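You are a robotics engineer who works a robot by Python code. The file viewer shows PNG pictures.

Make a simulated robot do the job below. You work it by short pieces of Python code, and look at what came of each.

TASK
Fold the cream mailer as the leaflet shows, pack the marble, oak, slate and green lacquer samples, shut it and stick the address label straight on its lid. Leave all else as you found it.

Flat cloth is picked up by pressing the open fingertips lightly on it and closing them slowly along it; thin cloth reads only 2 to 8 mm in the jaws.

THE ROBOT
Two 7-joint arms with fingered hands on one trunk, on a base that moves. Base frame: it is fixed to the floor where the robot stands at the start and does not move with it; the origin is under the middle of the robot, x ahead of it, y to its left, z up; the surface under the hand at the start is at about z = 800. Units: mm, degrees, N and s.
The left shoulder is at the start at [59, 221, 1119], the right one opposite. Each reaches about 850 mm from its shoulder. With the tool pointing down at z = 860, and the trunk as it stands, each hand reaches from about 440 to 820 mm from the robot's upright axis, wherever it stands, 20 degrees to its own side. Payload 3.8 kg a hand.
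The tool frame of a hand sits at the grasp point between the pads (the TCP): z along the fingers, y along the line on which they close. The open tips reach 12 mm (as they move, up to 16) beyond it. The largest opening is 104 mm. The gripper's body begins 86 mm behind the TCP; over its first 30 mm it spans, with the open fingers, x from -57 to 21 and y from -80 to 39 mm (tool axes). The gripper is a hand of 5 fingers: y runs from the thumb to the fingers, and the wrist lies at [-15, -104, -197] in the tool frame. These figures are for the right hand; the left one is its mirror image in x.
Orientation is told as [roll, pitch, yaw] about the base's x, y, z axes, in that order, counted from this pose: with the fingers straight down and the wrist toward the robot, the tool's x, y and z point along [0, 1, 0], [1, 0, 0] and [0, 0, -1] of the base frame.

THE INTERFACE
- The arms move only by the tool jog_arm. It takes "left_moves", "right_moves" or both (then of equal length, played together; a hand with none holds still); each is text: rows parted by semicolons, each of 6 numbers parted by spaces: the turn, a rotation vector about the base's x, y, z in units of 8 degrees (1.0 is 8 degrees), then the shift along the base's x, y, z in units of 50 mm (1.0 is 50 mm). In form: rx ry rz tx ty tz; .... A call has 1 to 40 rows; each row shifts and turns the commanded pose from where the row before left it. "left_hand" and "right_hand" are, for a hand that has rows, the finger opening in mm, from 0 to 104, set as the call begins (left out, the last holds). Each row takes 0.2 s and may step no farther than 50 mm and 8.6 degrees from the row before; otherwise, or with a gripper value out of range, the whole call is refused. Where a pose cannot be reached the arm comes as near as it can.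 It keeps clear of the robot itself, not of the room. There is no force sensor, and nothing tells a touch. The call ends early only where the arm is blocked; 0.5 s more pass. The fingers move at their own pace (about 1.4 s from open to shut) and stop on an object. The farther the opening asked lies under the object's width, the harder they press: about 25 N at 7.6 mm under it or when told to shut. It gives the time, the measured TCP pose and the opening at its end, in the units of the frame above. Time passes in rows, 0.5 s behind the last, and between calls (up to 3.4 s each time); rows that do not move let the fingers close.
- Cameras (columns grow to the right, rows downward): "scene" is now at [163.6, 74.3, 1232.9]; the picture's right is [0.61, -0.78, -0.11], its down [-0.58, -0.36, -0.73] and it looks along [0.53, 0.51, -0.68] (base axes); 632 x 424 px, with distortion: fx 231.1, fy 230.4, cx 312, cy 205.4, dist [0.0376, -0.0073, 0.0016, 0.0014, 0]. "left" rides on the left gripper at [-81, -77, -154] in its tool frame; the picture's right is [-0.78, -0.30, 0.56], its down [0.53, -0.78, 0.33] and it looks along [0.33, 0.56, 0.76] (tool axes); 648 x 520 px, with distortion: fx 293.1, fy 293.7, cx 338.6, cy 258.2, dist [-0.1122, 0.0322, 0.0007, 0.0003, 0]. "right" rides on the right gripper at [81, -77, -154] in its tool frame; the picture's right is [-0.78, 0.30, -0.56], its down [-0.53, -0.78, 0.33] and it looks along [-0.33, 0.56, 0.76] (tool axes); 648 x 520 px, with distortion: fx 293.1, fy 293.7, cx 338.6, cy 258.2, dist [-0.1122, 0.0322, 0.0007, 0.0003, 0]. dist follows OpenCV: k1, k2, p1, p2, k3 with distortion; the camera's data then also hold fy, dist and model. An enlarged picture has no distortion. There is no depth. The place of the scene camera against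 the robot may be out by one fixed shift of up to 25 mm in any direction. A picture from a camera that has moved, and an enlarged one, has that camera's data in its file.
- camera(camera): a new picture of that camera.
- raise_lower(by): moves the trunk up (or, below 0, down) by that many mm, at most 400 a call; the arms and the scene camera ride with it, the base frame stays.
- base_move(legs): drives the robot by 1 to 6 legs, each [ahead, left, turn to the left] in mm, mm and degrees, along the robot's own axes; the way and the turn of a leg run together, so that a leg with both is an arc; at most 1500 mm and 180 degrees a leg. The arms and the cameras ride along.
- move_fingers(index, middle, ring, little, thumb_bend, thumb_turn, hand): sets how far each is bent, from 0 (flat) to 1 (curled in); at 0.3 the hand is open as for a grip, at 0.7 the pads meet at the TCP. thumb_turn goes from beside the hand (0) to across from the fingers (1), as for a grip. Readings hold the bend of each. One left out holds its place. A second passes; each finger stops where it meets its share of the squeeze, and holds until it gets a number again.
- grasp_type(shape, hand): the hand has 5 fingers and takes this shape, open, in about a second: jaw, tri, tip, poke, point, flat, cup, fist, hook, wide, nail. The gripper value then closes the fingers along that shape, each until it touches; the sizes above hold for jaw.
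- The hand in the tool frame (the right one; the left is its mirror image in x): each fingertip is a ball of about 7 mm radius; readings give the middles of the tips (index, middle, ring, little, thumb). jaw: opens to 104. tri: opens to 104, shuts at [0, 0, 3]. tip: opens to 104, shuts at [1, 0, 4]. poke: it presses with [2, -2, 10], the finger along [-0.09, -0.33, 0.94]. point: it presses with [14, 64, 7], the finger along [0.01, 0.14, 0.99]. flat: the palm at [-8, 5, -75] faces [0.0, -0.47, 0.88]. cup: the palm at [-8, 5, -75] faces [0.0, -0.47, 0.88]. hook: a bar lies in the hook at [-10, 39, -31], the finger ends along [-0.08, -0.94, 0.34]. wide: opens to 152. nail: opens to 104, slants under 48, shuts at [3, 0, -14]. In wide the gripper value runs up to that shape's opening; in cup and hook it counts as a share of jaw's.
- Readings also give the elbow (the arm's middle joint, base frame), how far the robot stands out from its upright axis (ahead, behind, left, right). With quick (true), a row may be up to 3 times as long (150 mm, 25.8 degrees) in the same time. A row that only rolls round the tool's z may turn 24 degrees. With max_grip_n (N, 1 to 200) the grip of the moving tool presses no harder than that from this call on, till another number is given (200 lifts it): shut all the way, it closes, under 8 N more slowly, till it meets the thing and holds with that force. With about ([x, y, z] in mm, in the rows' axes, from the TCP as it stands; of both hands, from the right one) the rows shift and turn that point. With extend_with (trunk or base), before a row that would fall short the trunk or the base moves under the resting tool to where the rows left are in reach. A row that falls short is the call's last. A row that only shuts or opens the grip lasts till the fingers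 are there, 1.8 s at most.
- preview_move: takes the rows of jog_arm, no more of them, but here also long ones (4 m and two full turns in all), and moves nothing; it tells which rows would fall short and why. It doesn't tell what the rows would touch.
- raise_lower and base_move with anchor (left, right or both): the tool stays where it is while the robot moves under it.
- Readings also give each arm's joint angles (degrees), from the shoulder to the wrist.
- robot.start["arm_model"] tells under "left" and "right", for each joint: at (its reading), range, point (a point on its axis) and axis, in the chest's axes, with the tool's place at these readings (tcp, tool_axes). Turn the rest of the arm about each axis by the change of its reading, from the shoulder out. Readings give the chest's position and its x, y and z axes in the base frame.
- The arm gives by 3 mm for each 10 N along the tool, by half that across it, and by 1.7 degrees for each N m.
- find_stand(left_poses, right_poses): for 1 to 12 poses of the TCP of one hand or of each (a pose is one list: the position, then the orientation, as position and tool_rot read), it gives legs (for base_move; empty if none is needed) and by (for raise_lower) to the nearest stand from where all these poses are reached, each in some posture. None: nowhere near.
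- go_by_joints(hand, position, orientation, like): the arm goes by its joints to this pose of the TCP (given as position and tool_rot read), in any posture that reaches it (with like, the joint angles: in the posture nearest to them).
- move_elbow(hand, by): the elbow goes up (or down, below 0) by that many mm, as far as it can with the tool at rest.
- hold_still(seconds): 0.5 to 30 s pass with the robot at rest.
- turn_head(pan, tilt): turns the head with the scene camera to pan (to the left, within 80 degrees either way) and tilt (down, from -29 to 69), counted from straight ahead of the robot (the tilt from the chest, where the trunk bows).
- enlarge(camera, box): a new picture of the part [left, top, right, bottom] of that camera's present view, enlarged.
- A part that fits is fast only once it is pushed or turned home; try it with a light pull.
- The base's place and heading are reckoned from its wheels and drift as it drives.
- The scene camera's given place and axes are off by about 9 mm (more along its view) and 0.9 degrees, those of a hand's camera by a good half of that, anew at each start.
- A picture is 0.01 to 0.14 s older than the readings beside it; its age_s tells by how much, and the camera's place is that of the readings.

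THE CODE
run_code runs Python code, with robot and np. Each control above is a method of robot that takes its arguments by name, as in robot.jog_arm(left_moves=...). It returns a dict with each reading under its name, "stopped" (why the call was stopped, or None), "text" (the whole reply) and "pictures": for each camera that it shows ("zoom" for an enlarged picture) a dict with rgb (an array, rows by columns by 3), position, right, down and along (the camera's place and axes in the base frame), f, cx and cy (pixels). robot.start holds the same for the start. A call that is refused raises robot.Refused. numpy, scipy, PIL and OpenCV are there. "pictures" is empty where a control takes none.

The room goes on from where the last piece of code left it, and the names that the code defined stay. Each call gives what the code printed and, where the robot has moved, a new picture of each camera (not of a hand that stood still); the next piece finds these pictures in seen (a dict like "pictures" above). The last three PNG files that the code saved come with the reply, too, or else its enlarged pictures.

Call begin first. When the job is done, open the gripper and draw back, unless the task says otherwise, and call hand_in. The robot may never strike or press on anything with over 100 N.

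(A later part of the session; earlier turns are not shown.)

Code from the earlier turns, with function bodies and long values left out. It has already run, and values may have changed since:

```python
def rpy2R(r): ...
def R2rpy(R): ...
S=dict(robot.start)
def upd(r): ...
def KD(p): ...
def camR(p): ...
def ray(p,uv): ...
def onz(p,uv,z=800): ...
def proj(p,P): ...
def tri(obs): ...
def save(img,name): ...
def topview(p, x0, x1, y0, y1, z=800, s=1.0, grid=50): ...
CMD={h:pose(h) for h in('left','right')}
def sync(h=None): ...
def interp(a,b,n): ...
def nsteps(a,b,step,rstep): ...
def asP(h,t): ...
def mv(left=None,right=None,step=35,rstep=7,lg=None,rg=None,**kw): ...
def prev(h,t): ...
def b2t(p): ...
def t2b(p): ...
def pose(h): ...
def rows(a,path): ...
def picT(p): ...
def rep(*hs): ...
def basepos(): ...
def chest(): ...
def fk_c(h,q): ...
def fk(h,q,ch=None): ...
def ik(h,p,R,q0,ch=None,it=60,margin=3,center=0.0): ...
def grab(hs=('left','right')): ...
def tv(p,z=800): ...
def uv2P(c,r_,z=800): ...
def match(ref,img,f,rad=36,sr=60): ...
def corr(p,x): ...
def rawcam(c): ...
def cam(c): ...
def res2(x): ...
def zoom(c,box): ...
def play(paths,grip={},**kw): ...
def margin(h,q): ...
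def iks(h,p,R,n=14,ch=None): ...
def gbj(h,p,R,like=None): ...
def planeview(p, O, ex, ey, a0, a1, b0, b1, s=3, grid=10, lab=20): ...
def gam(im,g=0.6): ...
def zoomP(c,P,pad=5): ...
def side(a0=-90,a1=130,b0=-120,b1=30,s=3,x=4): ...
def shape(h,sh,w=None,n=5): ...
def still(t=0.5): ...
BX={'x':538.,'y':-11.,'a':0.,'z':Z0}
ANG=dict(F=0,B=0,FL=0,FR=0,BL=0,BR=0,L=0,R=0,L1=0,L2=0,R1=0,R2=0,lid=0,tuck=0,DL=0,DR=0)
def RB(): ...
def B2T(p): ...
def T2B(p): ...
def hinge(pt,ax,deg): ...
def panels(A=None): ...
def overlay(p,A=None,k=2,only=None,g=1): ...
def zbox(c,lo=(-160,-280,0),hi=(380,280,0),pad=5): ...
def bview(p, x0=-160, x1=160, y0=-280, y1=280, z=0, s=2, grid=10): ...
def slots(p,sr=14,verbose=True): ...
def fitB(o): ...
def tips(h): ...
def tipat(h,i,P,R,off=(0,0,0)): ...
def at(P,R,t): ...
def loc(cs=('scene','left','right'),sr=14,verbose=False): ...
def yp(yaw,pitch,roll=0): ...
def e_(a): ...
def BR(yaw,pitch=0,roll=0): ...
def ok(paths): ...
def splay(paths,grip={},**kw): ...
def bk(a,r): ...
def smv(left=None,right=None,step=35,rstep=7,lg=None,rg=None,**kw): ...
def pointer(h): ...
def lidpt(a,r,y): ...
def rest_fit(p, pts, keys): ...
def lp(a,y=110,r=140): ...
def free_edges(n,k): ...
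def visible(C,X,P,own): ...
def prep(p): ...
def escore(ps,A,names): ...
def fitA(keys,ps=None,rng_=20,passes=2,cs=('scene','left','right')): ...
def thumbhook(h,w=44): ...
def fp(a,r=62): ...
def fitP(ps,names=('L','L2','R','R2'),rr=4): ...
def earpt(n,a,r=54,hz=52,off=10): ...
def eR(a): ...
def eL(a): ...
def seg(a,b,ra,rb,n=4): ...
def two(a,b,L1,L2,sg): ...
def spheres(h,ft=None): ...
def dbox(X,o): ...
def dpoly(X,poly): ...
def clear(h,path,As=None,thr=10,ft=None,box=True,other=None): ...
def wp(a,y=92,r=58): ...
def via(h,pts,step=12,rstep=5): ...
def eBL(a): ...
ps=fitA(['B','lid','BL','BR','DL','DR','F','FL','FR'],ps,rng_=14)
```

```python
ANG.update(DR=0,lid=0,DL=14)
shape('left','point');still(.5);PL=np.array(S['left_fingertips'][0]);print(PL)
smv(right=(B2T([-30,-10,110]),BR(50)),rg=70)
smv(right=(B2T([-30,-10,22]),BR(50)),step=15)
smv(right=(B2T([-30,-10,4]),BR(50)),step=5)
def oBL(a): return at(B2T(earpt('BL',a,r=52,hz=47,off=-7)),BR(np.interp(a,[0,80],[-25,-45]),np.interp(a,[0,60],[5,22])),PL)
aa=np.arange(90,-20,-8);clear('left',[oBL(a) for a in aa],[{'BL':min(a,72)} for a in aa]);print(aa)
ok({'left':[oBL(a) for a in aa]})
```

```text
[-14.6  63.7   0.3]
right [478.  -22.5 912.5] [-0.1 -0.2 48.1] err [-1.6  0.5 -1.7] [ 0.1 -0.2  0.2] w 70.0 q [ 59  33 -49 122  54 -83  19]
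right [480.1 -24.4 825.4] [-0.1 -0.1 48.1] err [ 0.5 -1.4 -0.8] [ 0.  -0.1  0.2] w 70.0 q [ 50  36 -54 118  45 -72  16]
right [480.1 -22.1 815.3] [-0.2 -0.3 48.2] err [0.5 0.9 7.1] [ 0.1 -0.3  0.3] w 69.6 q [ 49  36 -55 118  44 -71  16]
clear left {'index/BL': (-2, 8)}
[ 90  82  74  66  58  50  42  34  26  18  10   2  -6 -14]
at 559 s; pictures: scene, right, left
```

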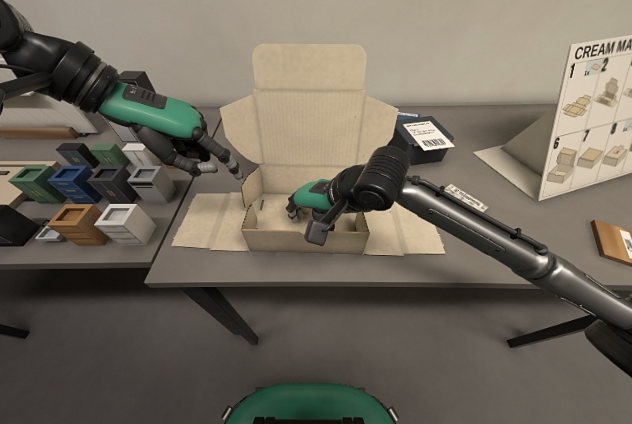

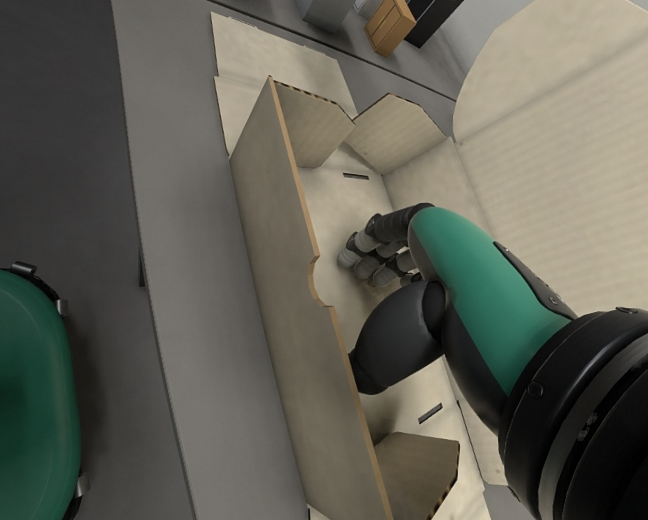

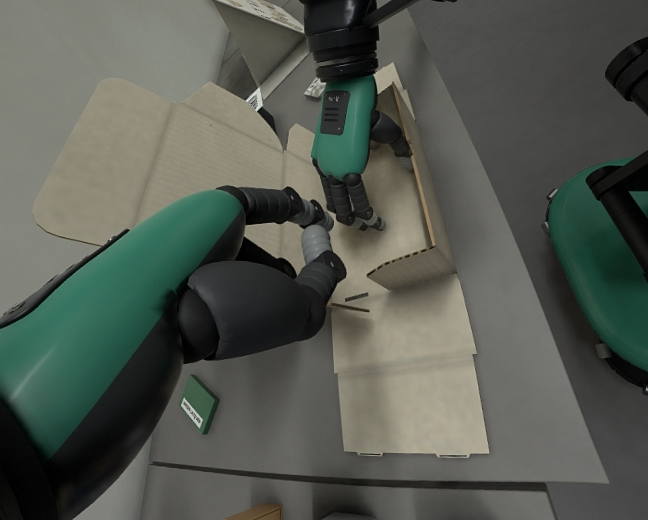

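```python
p=oBL(90);smv(left=(p[0]+[0,0,50],p[1]));smv(left=p,step=12)
splay({'left':[oBL(a) for a in np.arange(86,-15,-4)]})
splay({'left':[oBL(a) for a in np.arange(-8,25,6)]})
smv(left=(B2T([-20,220,120]),BR(-70)),step=20)
ANG['BL']=0
ps=[cam(c) for c in('scene','left','right')];fitP(ps,rr=3)
ps=fitA(['BL','B','lid','DL'],ps,rng_=16)
save(overlay(zbox('scene',(-90,-190,0),(110,190,80))),'a.png')
```

```text
left [521.1 140.4 938. ] [  0.4  21.8 -47.4] err [-1.1 -0.1  0.8] [ 0.1 -0.4 -0.4] w 96.0 q [  72   41  -48  103   72 -100    3]
left [521.7 139.4 888.6] [  0.4  21.8 -47.4] err [-0.5 -1.2  1.4] [ 0.1 -0.4 -0.4] w 96.0 q [ 68  43 -52 104  69 -94   2]
left [558.8 186.6 854. ] [  0.2   4.8 -27.2] err [-1.   0.2  0.1] [ 0.1 -0.3 -0.1] w 96.0 q [ 54  55 -44 110  60 -71  15]
left [532.2 185.8 870.5] [  0.3  11.2 -32.8] err [-1.8  0.8  1.5] [ 0.2 -0.2 -0.3] w 0.1 q [ 57  55 -45 111  66 -80  11]
left [497.8 205.3 926. ] [  0.4   0.1 -72.2] err [-0.2 -1.2  1.8] [ 0.2 -0.4 -0.1] w 0.1 q [ 53  64 -34 110  99 -77 -38]
box {'x': 509.4, 'y': -13.1, 'a': -2.0, 'z': 804.2}
{'BL': 3.0, 'B': 77.0, 'lid': -3.4, 'DL': 15.0}
at 572 s; pictures: scene, left, a.png
```

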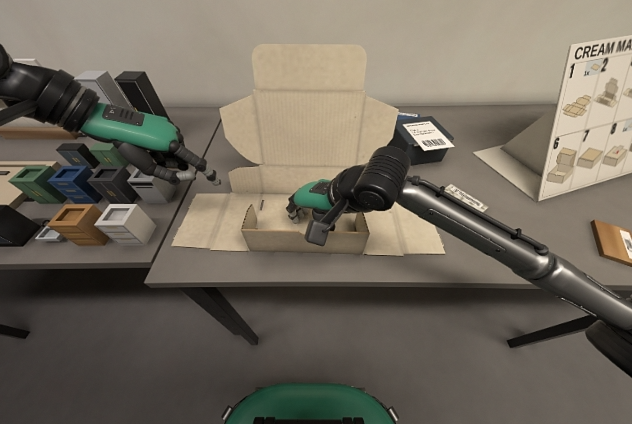

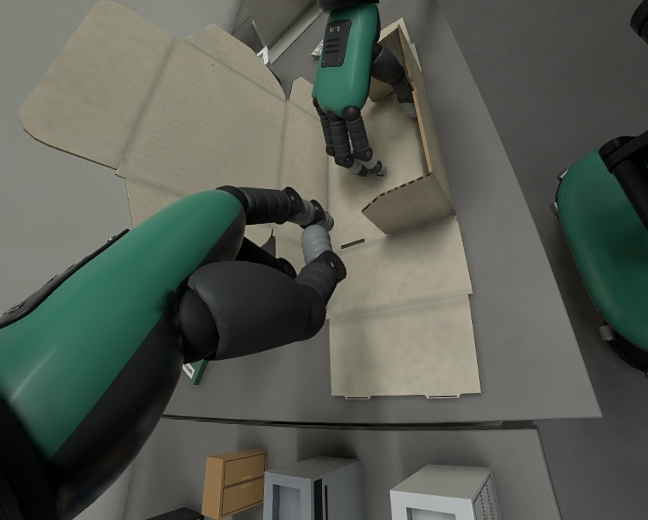

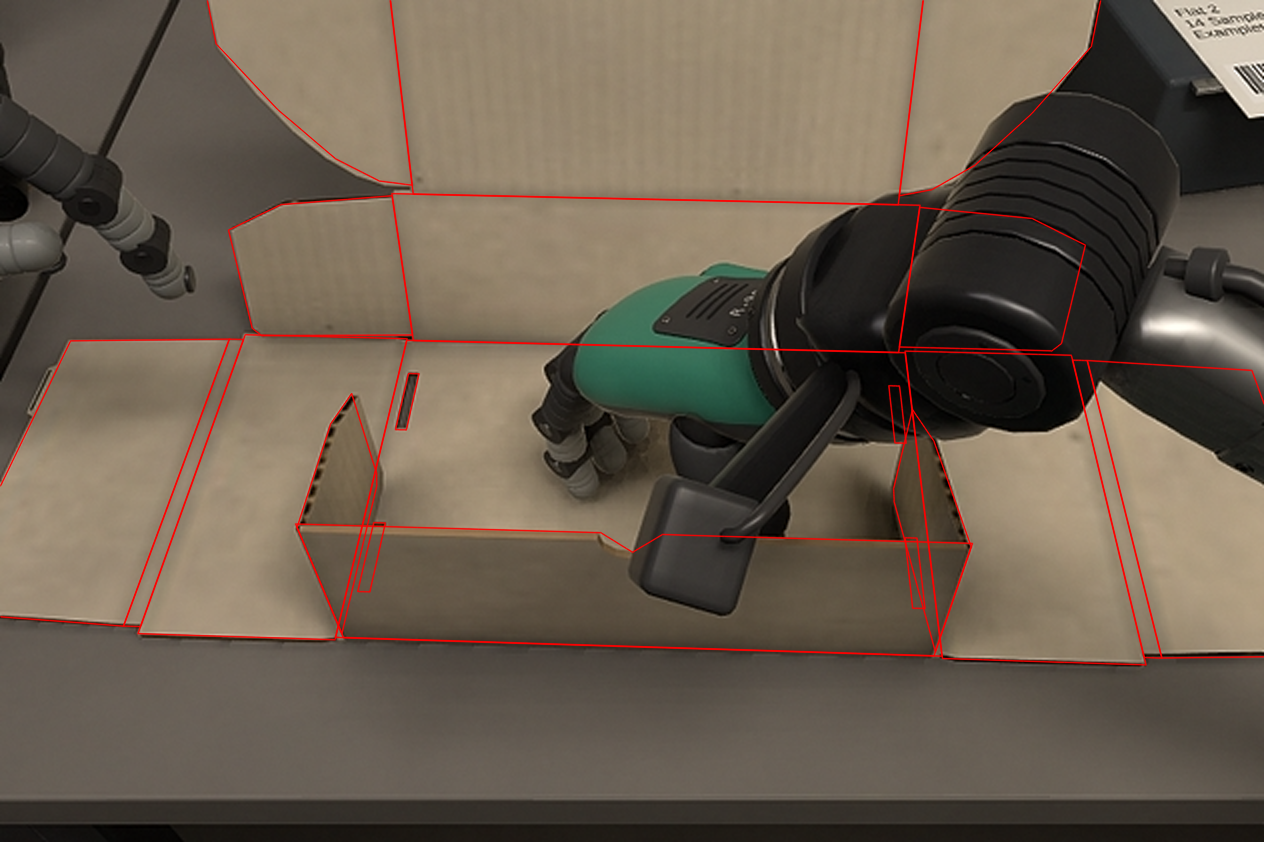

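```python
def jawft(w): 
    d=w/2+7.5;return [[6,d,4],[-11,d,4],[-27.5,d,0],[-43,d,-14],[0,-d,3]]
for (x,yaw,pit,w) in[(-34,50,0,70),(-45,60,0,40),(-52,70,0,40),(-58,85,0,60),(-45,55,0,20),(-40,40,0,20)]:
    print(x,yaw,pit,w,end=' ')
    r=clear('right',[(B2T([x,-10,11]),BR(yaw,pit))],[{'B':127,'lid':2}],ft=jawft(w),thr=3)
```

```text
-34 50 0 70 clear right {'wrist/tuck': (-47, 0), 'wrist/lid': (-24, 0), 'body/lid': (-17, 0), 'ring/lid': (-9, 0), 'little/lid': (-9, 0), 'wrist/DR': (-7, 0), 'thumb/F': (-7, 0), 'middle/lid': (-3, 0), 'little/B': (-3, 0), 'index/base': (-2, 0), 'middle/base': (-2, 0), 'thumb/base': (-1, 0), 'ring/base': (2, 0), 'ring/B': (2, 0), 'index/table': (3, 0), 'middle/table': (3, 0)}
-45 60 0 40 clear right {'wrist/tuck': (-38, 0), 'wrist/lid': (-24, 0), 'body/lid': (-14, 0), 'wrist/DR': (-12, 0), 'little/lid': (-8, 0), 'thumb/F': (-8, 0), 'ring/lid': (-3, 0), 'index/base': (-2, 0), 'middle/base': (-2, 0), 'thumb/base': (-1, 0), 'ring/base': (2, 0), 'index/table': (3, 0), 'middle/table': (3, 0)}
-52 70 0 40 clear right {'wrist/tuck': (-30, 0), 'wrist/lid': (-28, 0), 'body/lid': (-17, 0), 'wrist/DR': (-16, 0), 'little/lid': (-8, 0), 'thumb/F': (-8, 0), 'index/base': (-2, 0), 'middle/base': (-2, 0), 'thumb/base': (-1, 0), 'cam/tuck': (0, 0), 'ring/base': (2, 0), 'index/table': (3, 0), 'middle/table': (3, 0)}
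-58 85 0 60 clear right {'wrist/lid': (-32, 0), 'wrist/tuck': (-18, 0), 'wrist/DR': (-17, 0), 'body/lid': (-16, 0), 'thumb/F': (-3, 0), 'cam/tuck': (-2, 0), 'index/base': (-2, 0), 'middle/base': (-2, 0), 'little/lid': (-1, 0), 'thumb/base': (-1, 0), 'ring/base': (2, 0), 'index/table': (3, 0), 'middle/table': (3, 0)}
-45 55 0 20 clear right {'wrist/tuck': (-42, 0), 'wrist/lid': (-20, 0), 'body/lid': (-14, 0), 'little/lid': (-9, 0), 'thumb/F': (-9, 0), 'wrist/DR': (-7, 0), 'ring/lid': (-3, 0), 'index/base': (-2, 0), 'middle/base': (-2, 0), 'thumb/base': (-1, 0), 'ring/base': (2, 0), 'index/table': (3, 0), 'middle/table': (3, 0)}
-40 40 0 20 clear right {'wrist/tuck': (-33, 0), 'body/lid': (-16, 0), 'thumb/F': (-11, 0), 'wrist/lid': (-10, 0), 'little/lid': (-8, 0), 'ring/lid': (-7, 0), 'index/base': (-2, 0), 'middle/base': (-2, 0), 'thumb/base': (-1, 0), 'middle/lid': (0, 0), 'ring/base': (2, 0), 'index/table': (3, 0), 'middle/table': (3, 0)}
at 572 s; pictures: none, as the robot has not moved
```

```python
smv(right=(CMD['right'][0]+[0,0,18],None),step=6)
smv(right=(B2T([-37,-10,22]),BR(42)),rg=50,step=6);still(.5)
smv(right=(B2T([-37,-10,4.5]),BR(42)),step=5)
IL=pointer('left')
entry=[at(B2T([20,205,110]),BR(-85,0),IL),at(B2T([100,205,95]),BR(-88,-5),IL),at(B2T([118,195,85]),BR(-88,-5),IL),at(B2T([122,165,70]),BR(-88,-5),IL),wp(52,130),wp(54,92)]
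clear('left',entry,thr=10)
splay({'left':via('left',entry,step=18)})
splay({'left':[wp(a) for a in np.arange(56,115,2.5)]});print(S['left_fingertips'][0])
ANG['B']=124;ps=fitA(['B','lid'],rng_=10);save(overlay(ps[1]),'a.png')
splay({'left':[wp(a) for a in np.arange(111,60,-3)]})
ANG['B']=88;ANG['lid']=-2;ps=[cam(c) for c in('scene','left','right')];fitP(ps,rr=3);ps=fitA(['B','lid','DL','BL'],ps,rng_=10);save(overlay(ps[1]),'b.png')
```

```text
right [479.  -23.6 826. ] [-0.1 -0.1 48.1] err [-0.5 -0.6 -0.2] [ 0.  -0.1  0.2] w 68.7 q [ 50  36 -54 119  45 -72  16]
right [473.2 -21.6 824.5] [ 0.1 -0.2 40.1] err [ 1.1  0.3 -1.7] [ 0.2 -0.1  0.1] w 45.5 q [ 49  35 -56 121  38 -76  27]
right [472.5 -20.4 816. ] [ 0.  -0.3 40.1] err [0.4 1.4 7.3] [ 0.2 -0.2  0.1] w 49.4 q [ 48  35 -56 121  37 -74  26]
[[-11.9, 97.7, -26.1], [10.1, -7.4, -58.4], [25.1, -9.2, -63.8], [36.9, -10.0, -66.1], [-18.3, 31.4, -26.4]] [0.0, 1.0, 1.0, 1.0, 0.98, 0.87]
clear left {}
left [653.  163.3 815.1] [   0.1   -6.  -102.2] err [-0.9 -1.5  1.7] [-0.  -0.1 -0.2] w 51.3 q [  83   12  -45   14   88  -95 -105]
left [608.8 165.3 831.5] [   0.2    0.  -109.7] err [-1.3  0.6  1.7] [-0.1 -0.2  0.3] w 57.8 q [ 72  28 -48  54  91 -97 -90]
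[-9.6, 102.8, -32.2]
{'B': 117.0, 'lid': -0.4}
left [648.8 164.6 821. ] [   0.2   -5.  -104.5] err [-1.5  0.3  1. ] [-0.1 -0.2  0.1] w 53.6 q [  82   14  -47   20   90  -96 -104]
box {'x': 508.2, 'y': -10.1, 'a': -2.2, 'z': 804.2}
{'B': 88.0, 'lid': 1.0, 'DL': 13.0, 'BL': 3.0}
at 594 s; pictures: scene, right, left, a.png, b.png
```

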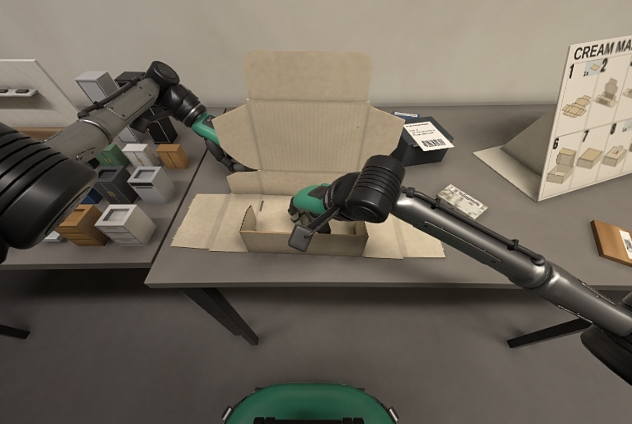

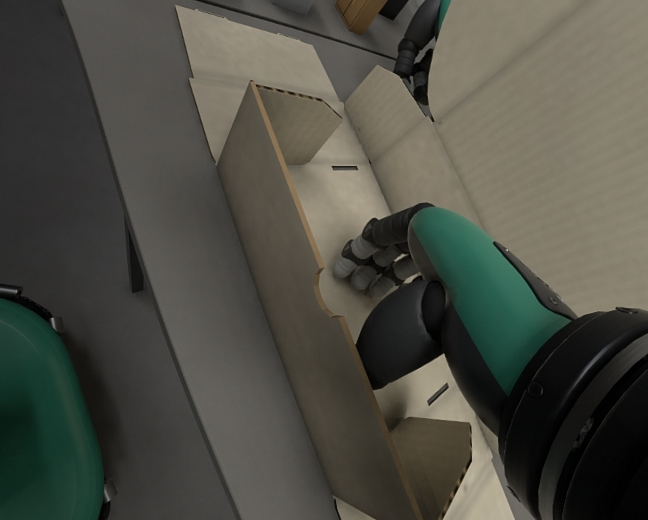

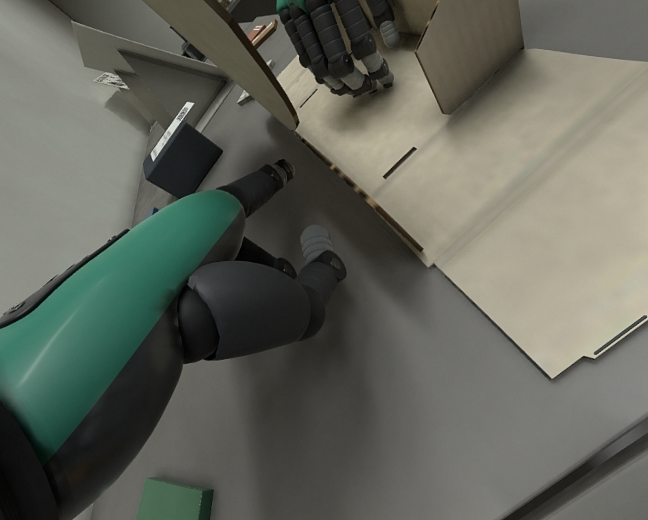

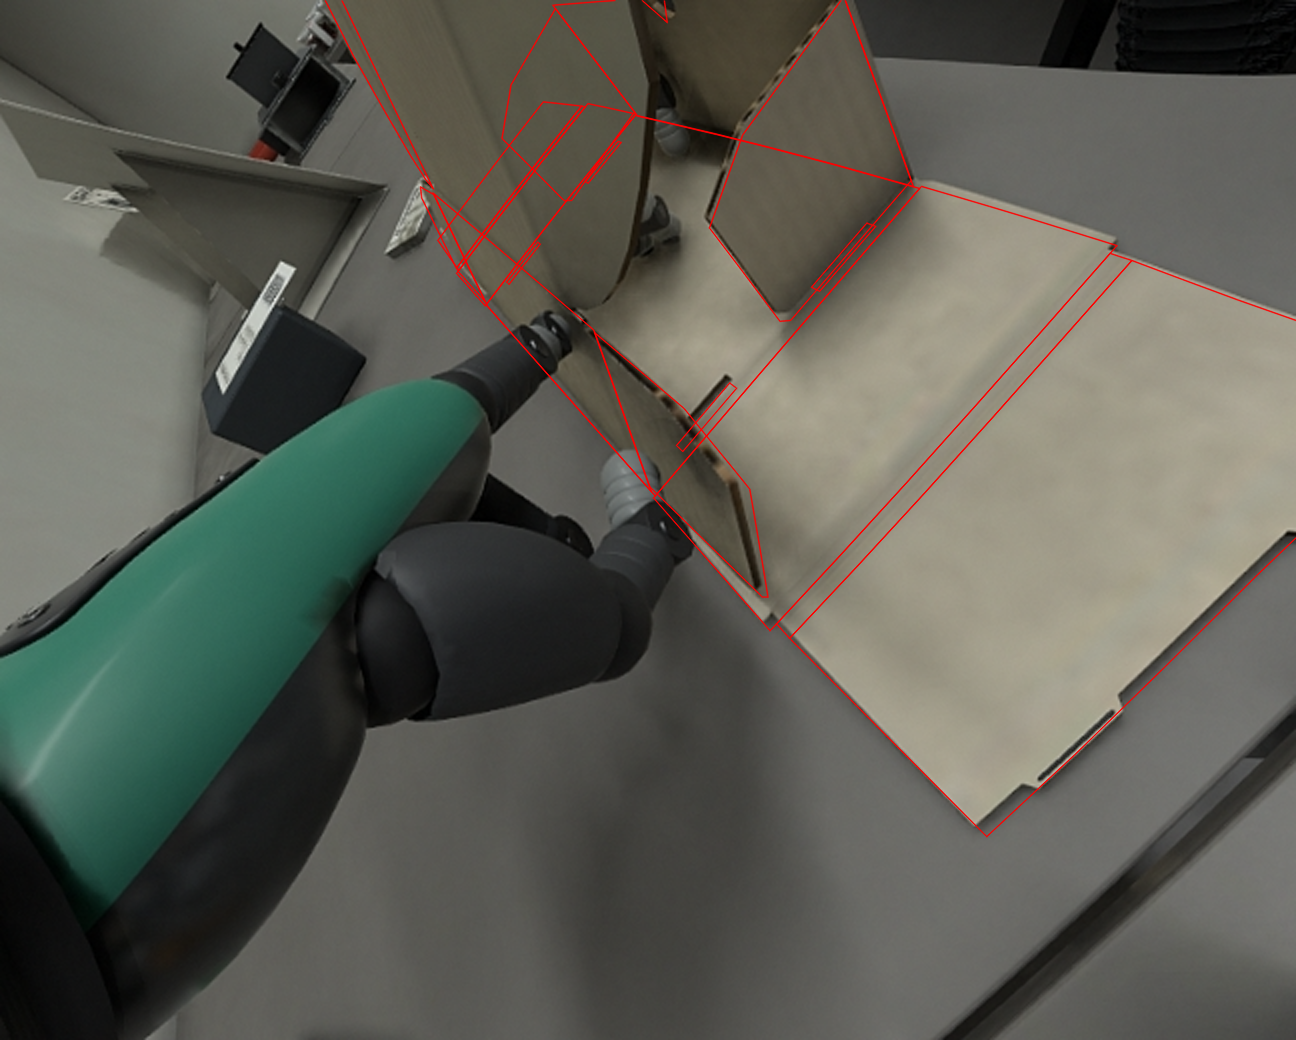

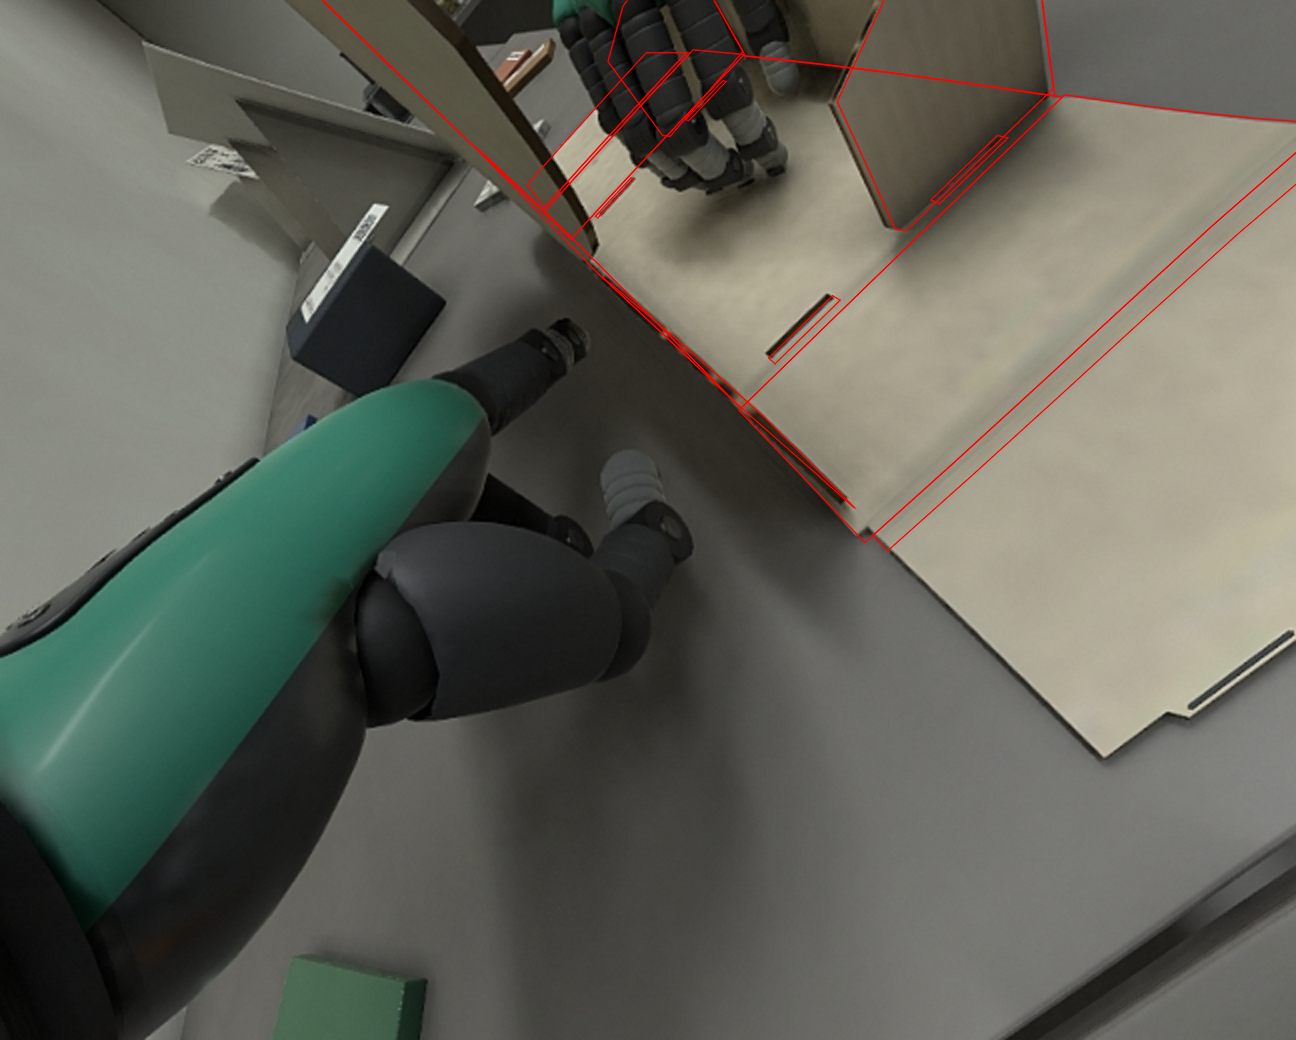

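```python
ex=[wp(58,130),at(B2T([112,165,62]),BR(-90,-3),IL)]
splay({'left':via('left',ex)})
smv(right=(B2T([-33,-10,25]),BR(42)),step=6)
smv(right=(B2T([0,-22,25]),BR(86)),rg=90,step=10)
ps=[cam(c) for c in('scene','left','right')];fitP(ps,rr=3);loc(('right',),verbose=True)
smv(right=(B2T([23,-22,16]),BR(86)),step=4)
smv(right=(B2T([23,-22,4]),BR(86)),step=4)
def eBL(a): return at(B2T(earpt('BL',a,r=54,hz=np.interp(a,[0,40,90,135],[28,32,46,34]))),BR(-np.interp(a,[0,60,110],[95,82,62]),np.interp(a,[30,100],[-2,14])),IL)
aa=np.arange(-12,140,8);clear('left',[eBL(a) for a in aa],[{'BL':max(a,0)} for a in aa]);print(aa)
ok({'left':[eBL(a) for a in aa]})
```

```text
left [640.3 245.2 834.8] [  0.1  -2.9 -92.2] err [-1.7 -0.9 -0.2] [ 0.1 -0.1  0. ] w 53.6 q [ 74  31 -42  42  91 -94 -89]
right [475.1 -17.9 828.9] [ 0.  -0.1 40. ] err [ 0.3  1.  -0.3] [ 0.1 -0.1  0.2] w 49.5 q [ 50  34 -55 121  38 -76  26]
right [507.1 -31.7 828.7] [-0.1 -0.1 83.8] err [-0.2  0.4 -0.5] [ 0.1 -0.1  0. ] w 90.6 q [ 58  33 -54 100  77 -72 -33]
box {'x': 507.2, 'y': -11.4, 'a': -2.4, 'z': 804.2}
(40, 106.3) 0.34 [ 39.6 103.7]
(40, -106.3) 0.79 [  37.9 -107.4]
(-40, 106.3) 0.68 [-40.9 104.7]
(-40, -106.3) 0.6 [ -24.1 -101.4]
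no fix [((40, -106.3), array([ 540.5, -120.3]))]
right [529.7 -33.2 817.4] [ 0.  -0.1 83.8] err [ 0.5  1.1 -2.8] [ 0.1 -0.   0.2] w 90.6 q [ 59  30 -54  94  78 -72 -37]
right [530.5 -33.7 813.2] [-0.3 -0.9 83.7] err [1.3 0.6 5. ] [ 0.9 -0.4  0.1] w 89.5 q [ 58  31 -54  93  78 -71 -38]
clear left {'index/BL': (-1, 11), 'body/DL': (8, 18), 'little/DL': (10, 18)}
[-12  -4   4  12  20  28  36  44  52  60  68  76  84  92 100 108 116 124 132]
at 602 s; pictures: scene, right, left, 873_zoom.png
```

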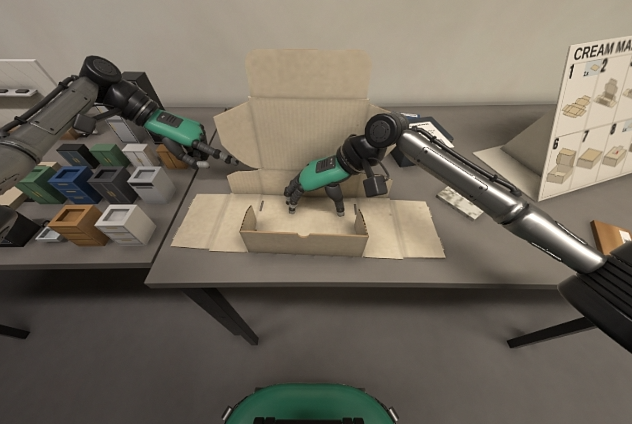

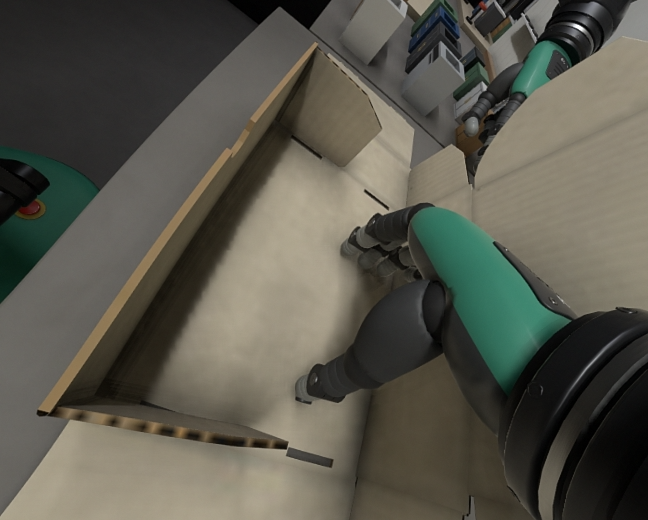

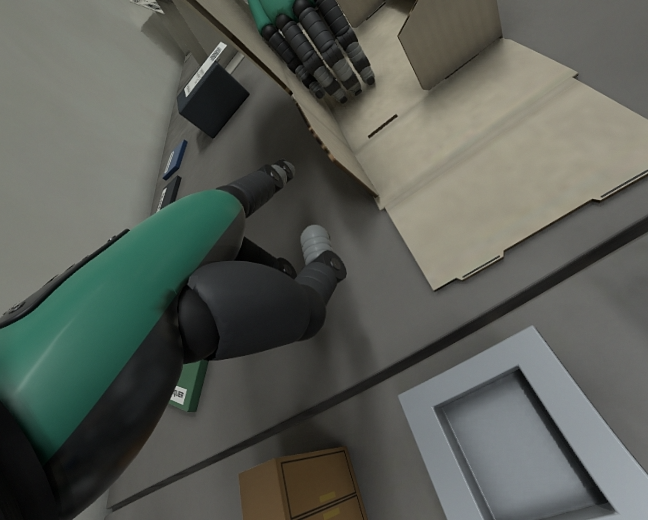

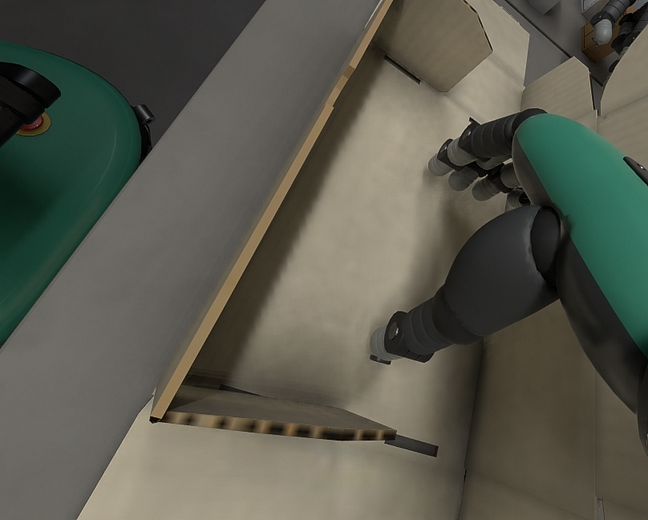

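```python
smv(left=eBL(-12),step=10)
splay({'left':[eBL(a) for a in np.arange(-9,112,3)]});print(S['left_fingertips'][0])
ANG['BL']=108;ps=fitA(['BL','B'],rng_=10)
save(overlay(ps[1]),'a.png');save(overlay(zbox('scene',(-90,-30,0),(110,190,80))),'b.png')
```

```text
left [633.6 240.6 802.8] [  0.1  -2.4 -97.5] err [-2.5  1.1  0.9] [-0.4 -0.  -0.1] w 53.6 q [ 74  28 -43  36  89 -94 -97]
left [501.  185.  846.4] [  0.3  13.6 -64.3] err [-0.8  1.1  1.6] [-0.2 -0.4  0. ] w 50.5 q [ 54  55 -44 109  77 -81 -22]
[-5.1, 94.1, -23.1]
{'BL': 104.0, 'B': 85.0}
at 616 s; pictures: scene, right, left, a.png, b.png
```

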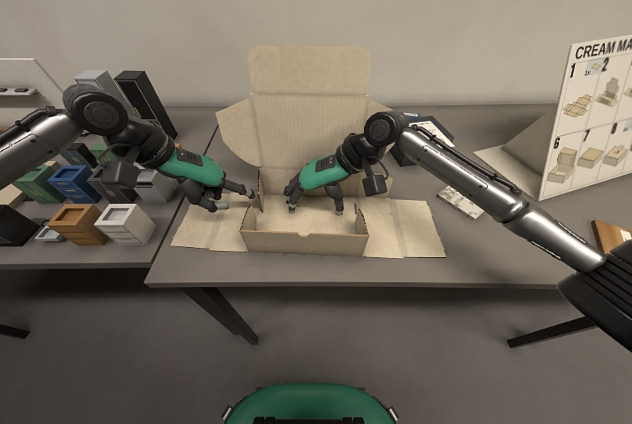

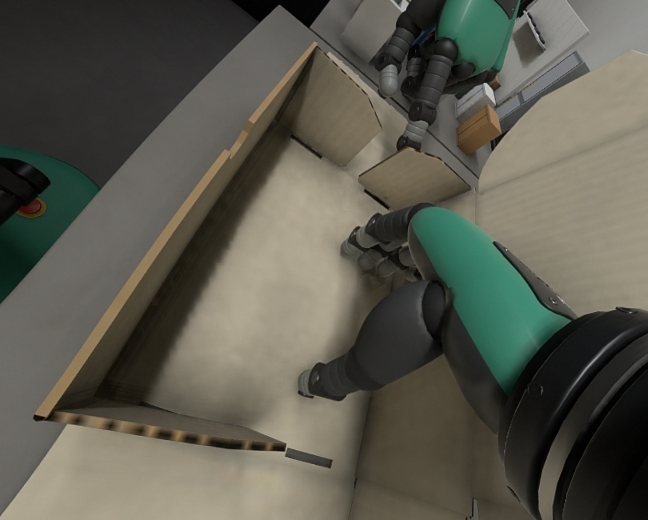

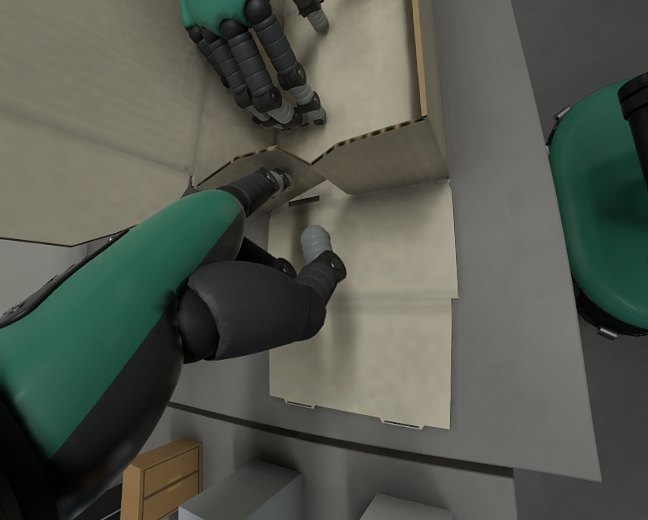

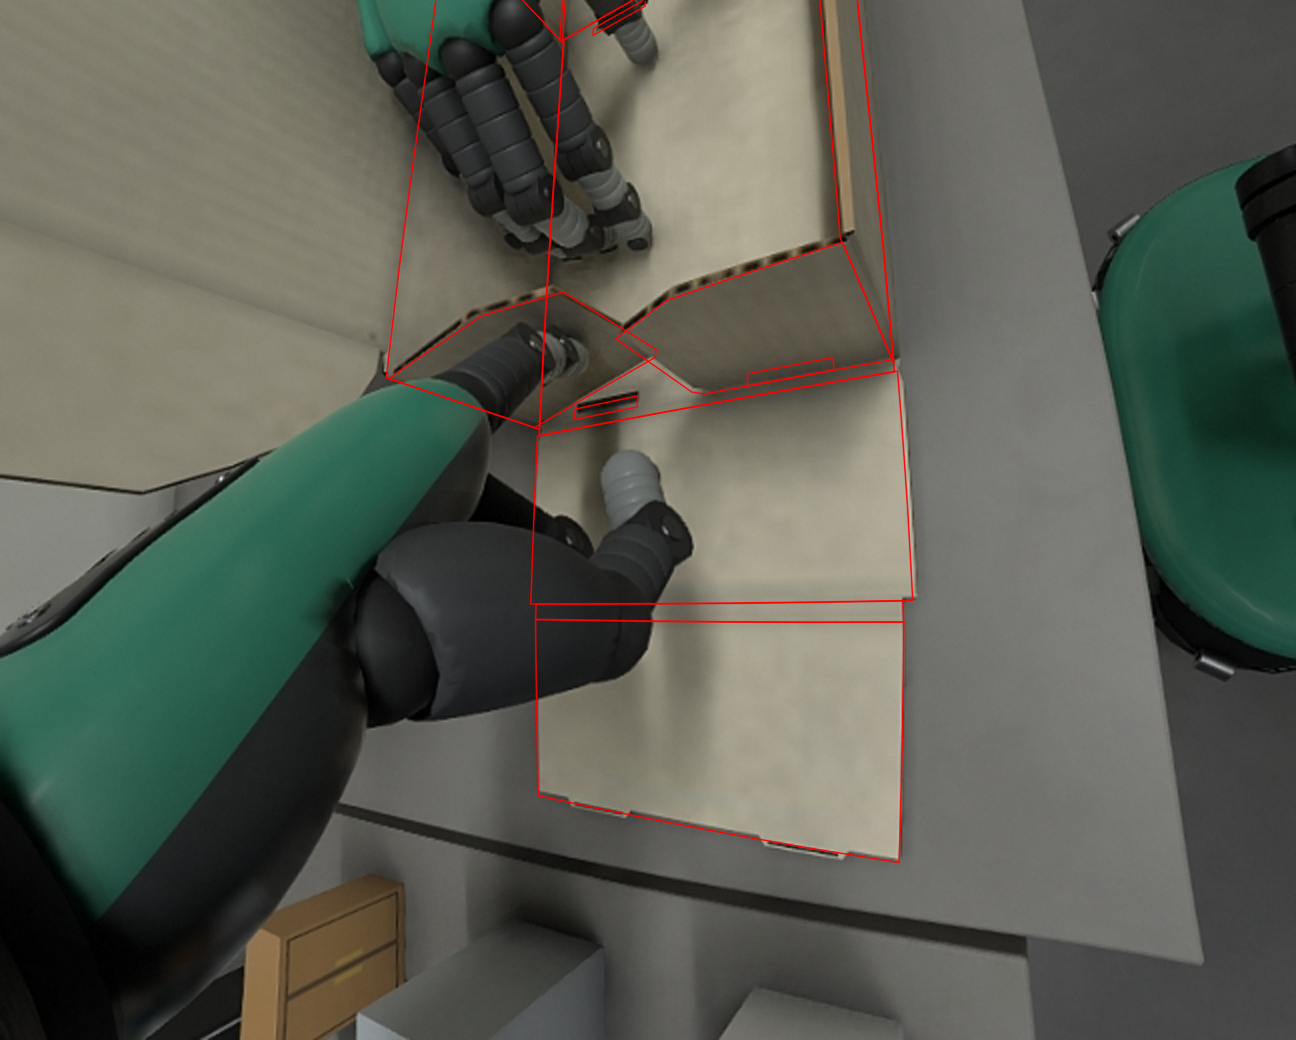

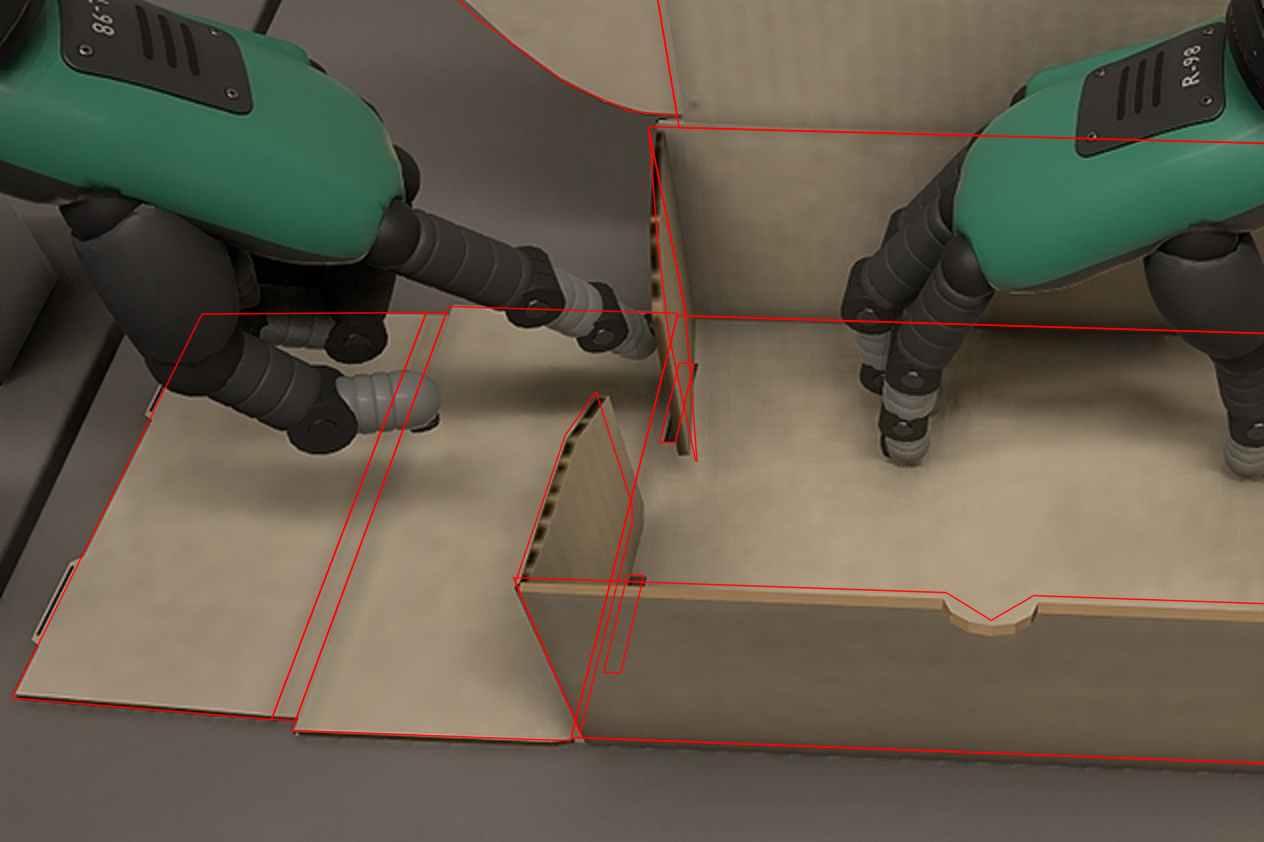

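```python
print(BX, ANG)
rep()
```

```text
{'x': np.float64(507.18621756588897), 'y': np.float64(-11.372008688528105), 'a': np.float64(-2.40620420538391), 'z': np.float64(804.1809212199098)} {'F': np.float64(90.0), 'B': np.float64(85.0), 'FL': np.float64(90.0), 'FR': np.float64(98.0), 'BL': np.float64(104.0), 'BR': np.float64(0.0), 'L': 0, 'R': 0, 'L1': 0, 'L2': 0, 'R1': 0, 'R2': 0, 'lid': np.float64(-3.1999999999999993), 'tuck': 0, 'DL': np.float64(13.0), 'DR': 0}
left [501.  185.  846.4] [  0.3  13.6 -64.3] err [-0.8  1.1  1.6] [-0.2 -0.4  0. ] w 50.5 q [ 54  55 -44 109  77 -81 -22]
right [530.  -33.6 813.3] [-0.4 -0.4 83.7] err [0.7 0.7 5.1] [ 0.4 -0.4  0.1] w 86.6 q [ 59  30 -54  93  77 -72 -37]
at 616 s; pictures: none, as the robot has not moved
```

```python
ps={c:cam(c) for c in ['scene','left','right']}
save(overlay(ps['scene']),'a.png'); save(overlay(ps['left']),'b.png'); save(overlay(ps['right']),'c.png')
```

```text
at 616 s; pictures: a.png, b.png, c.png
```

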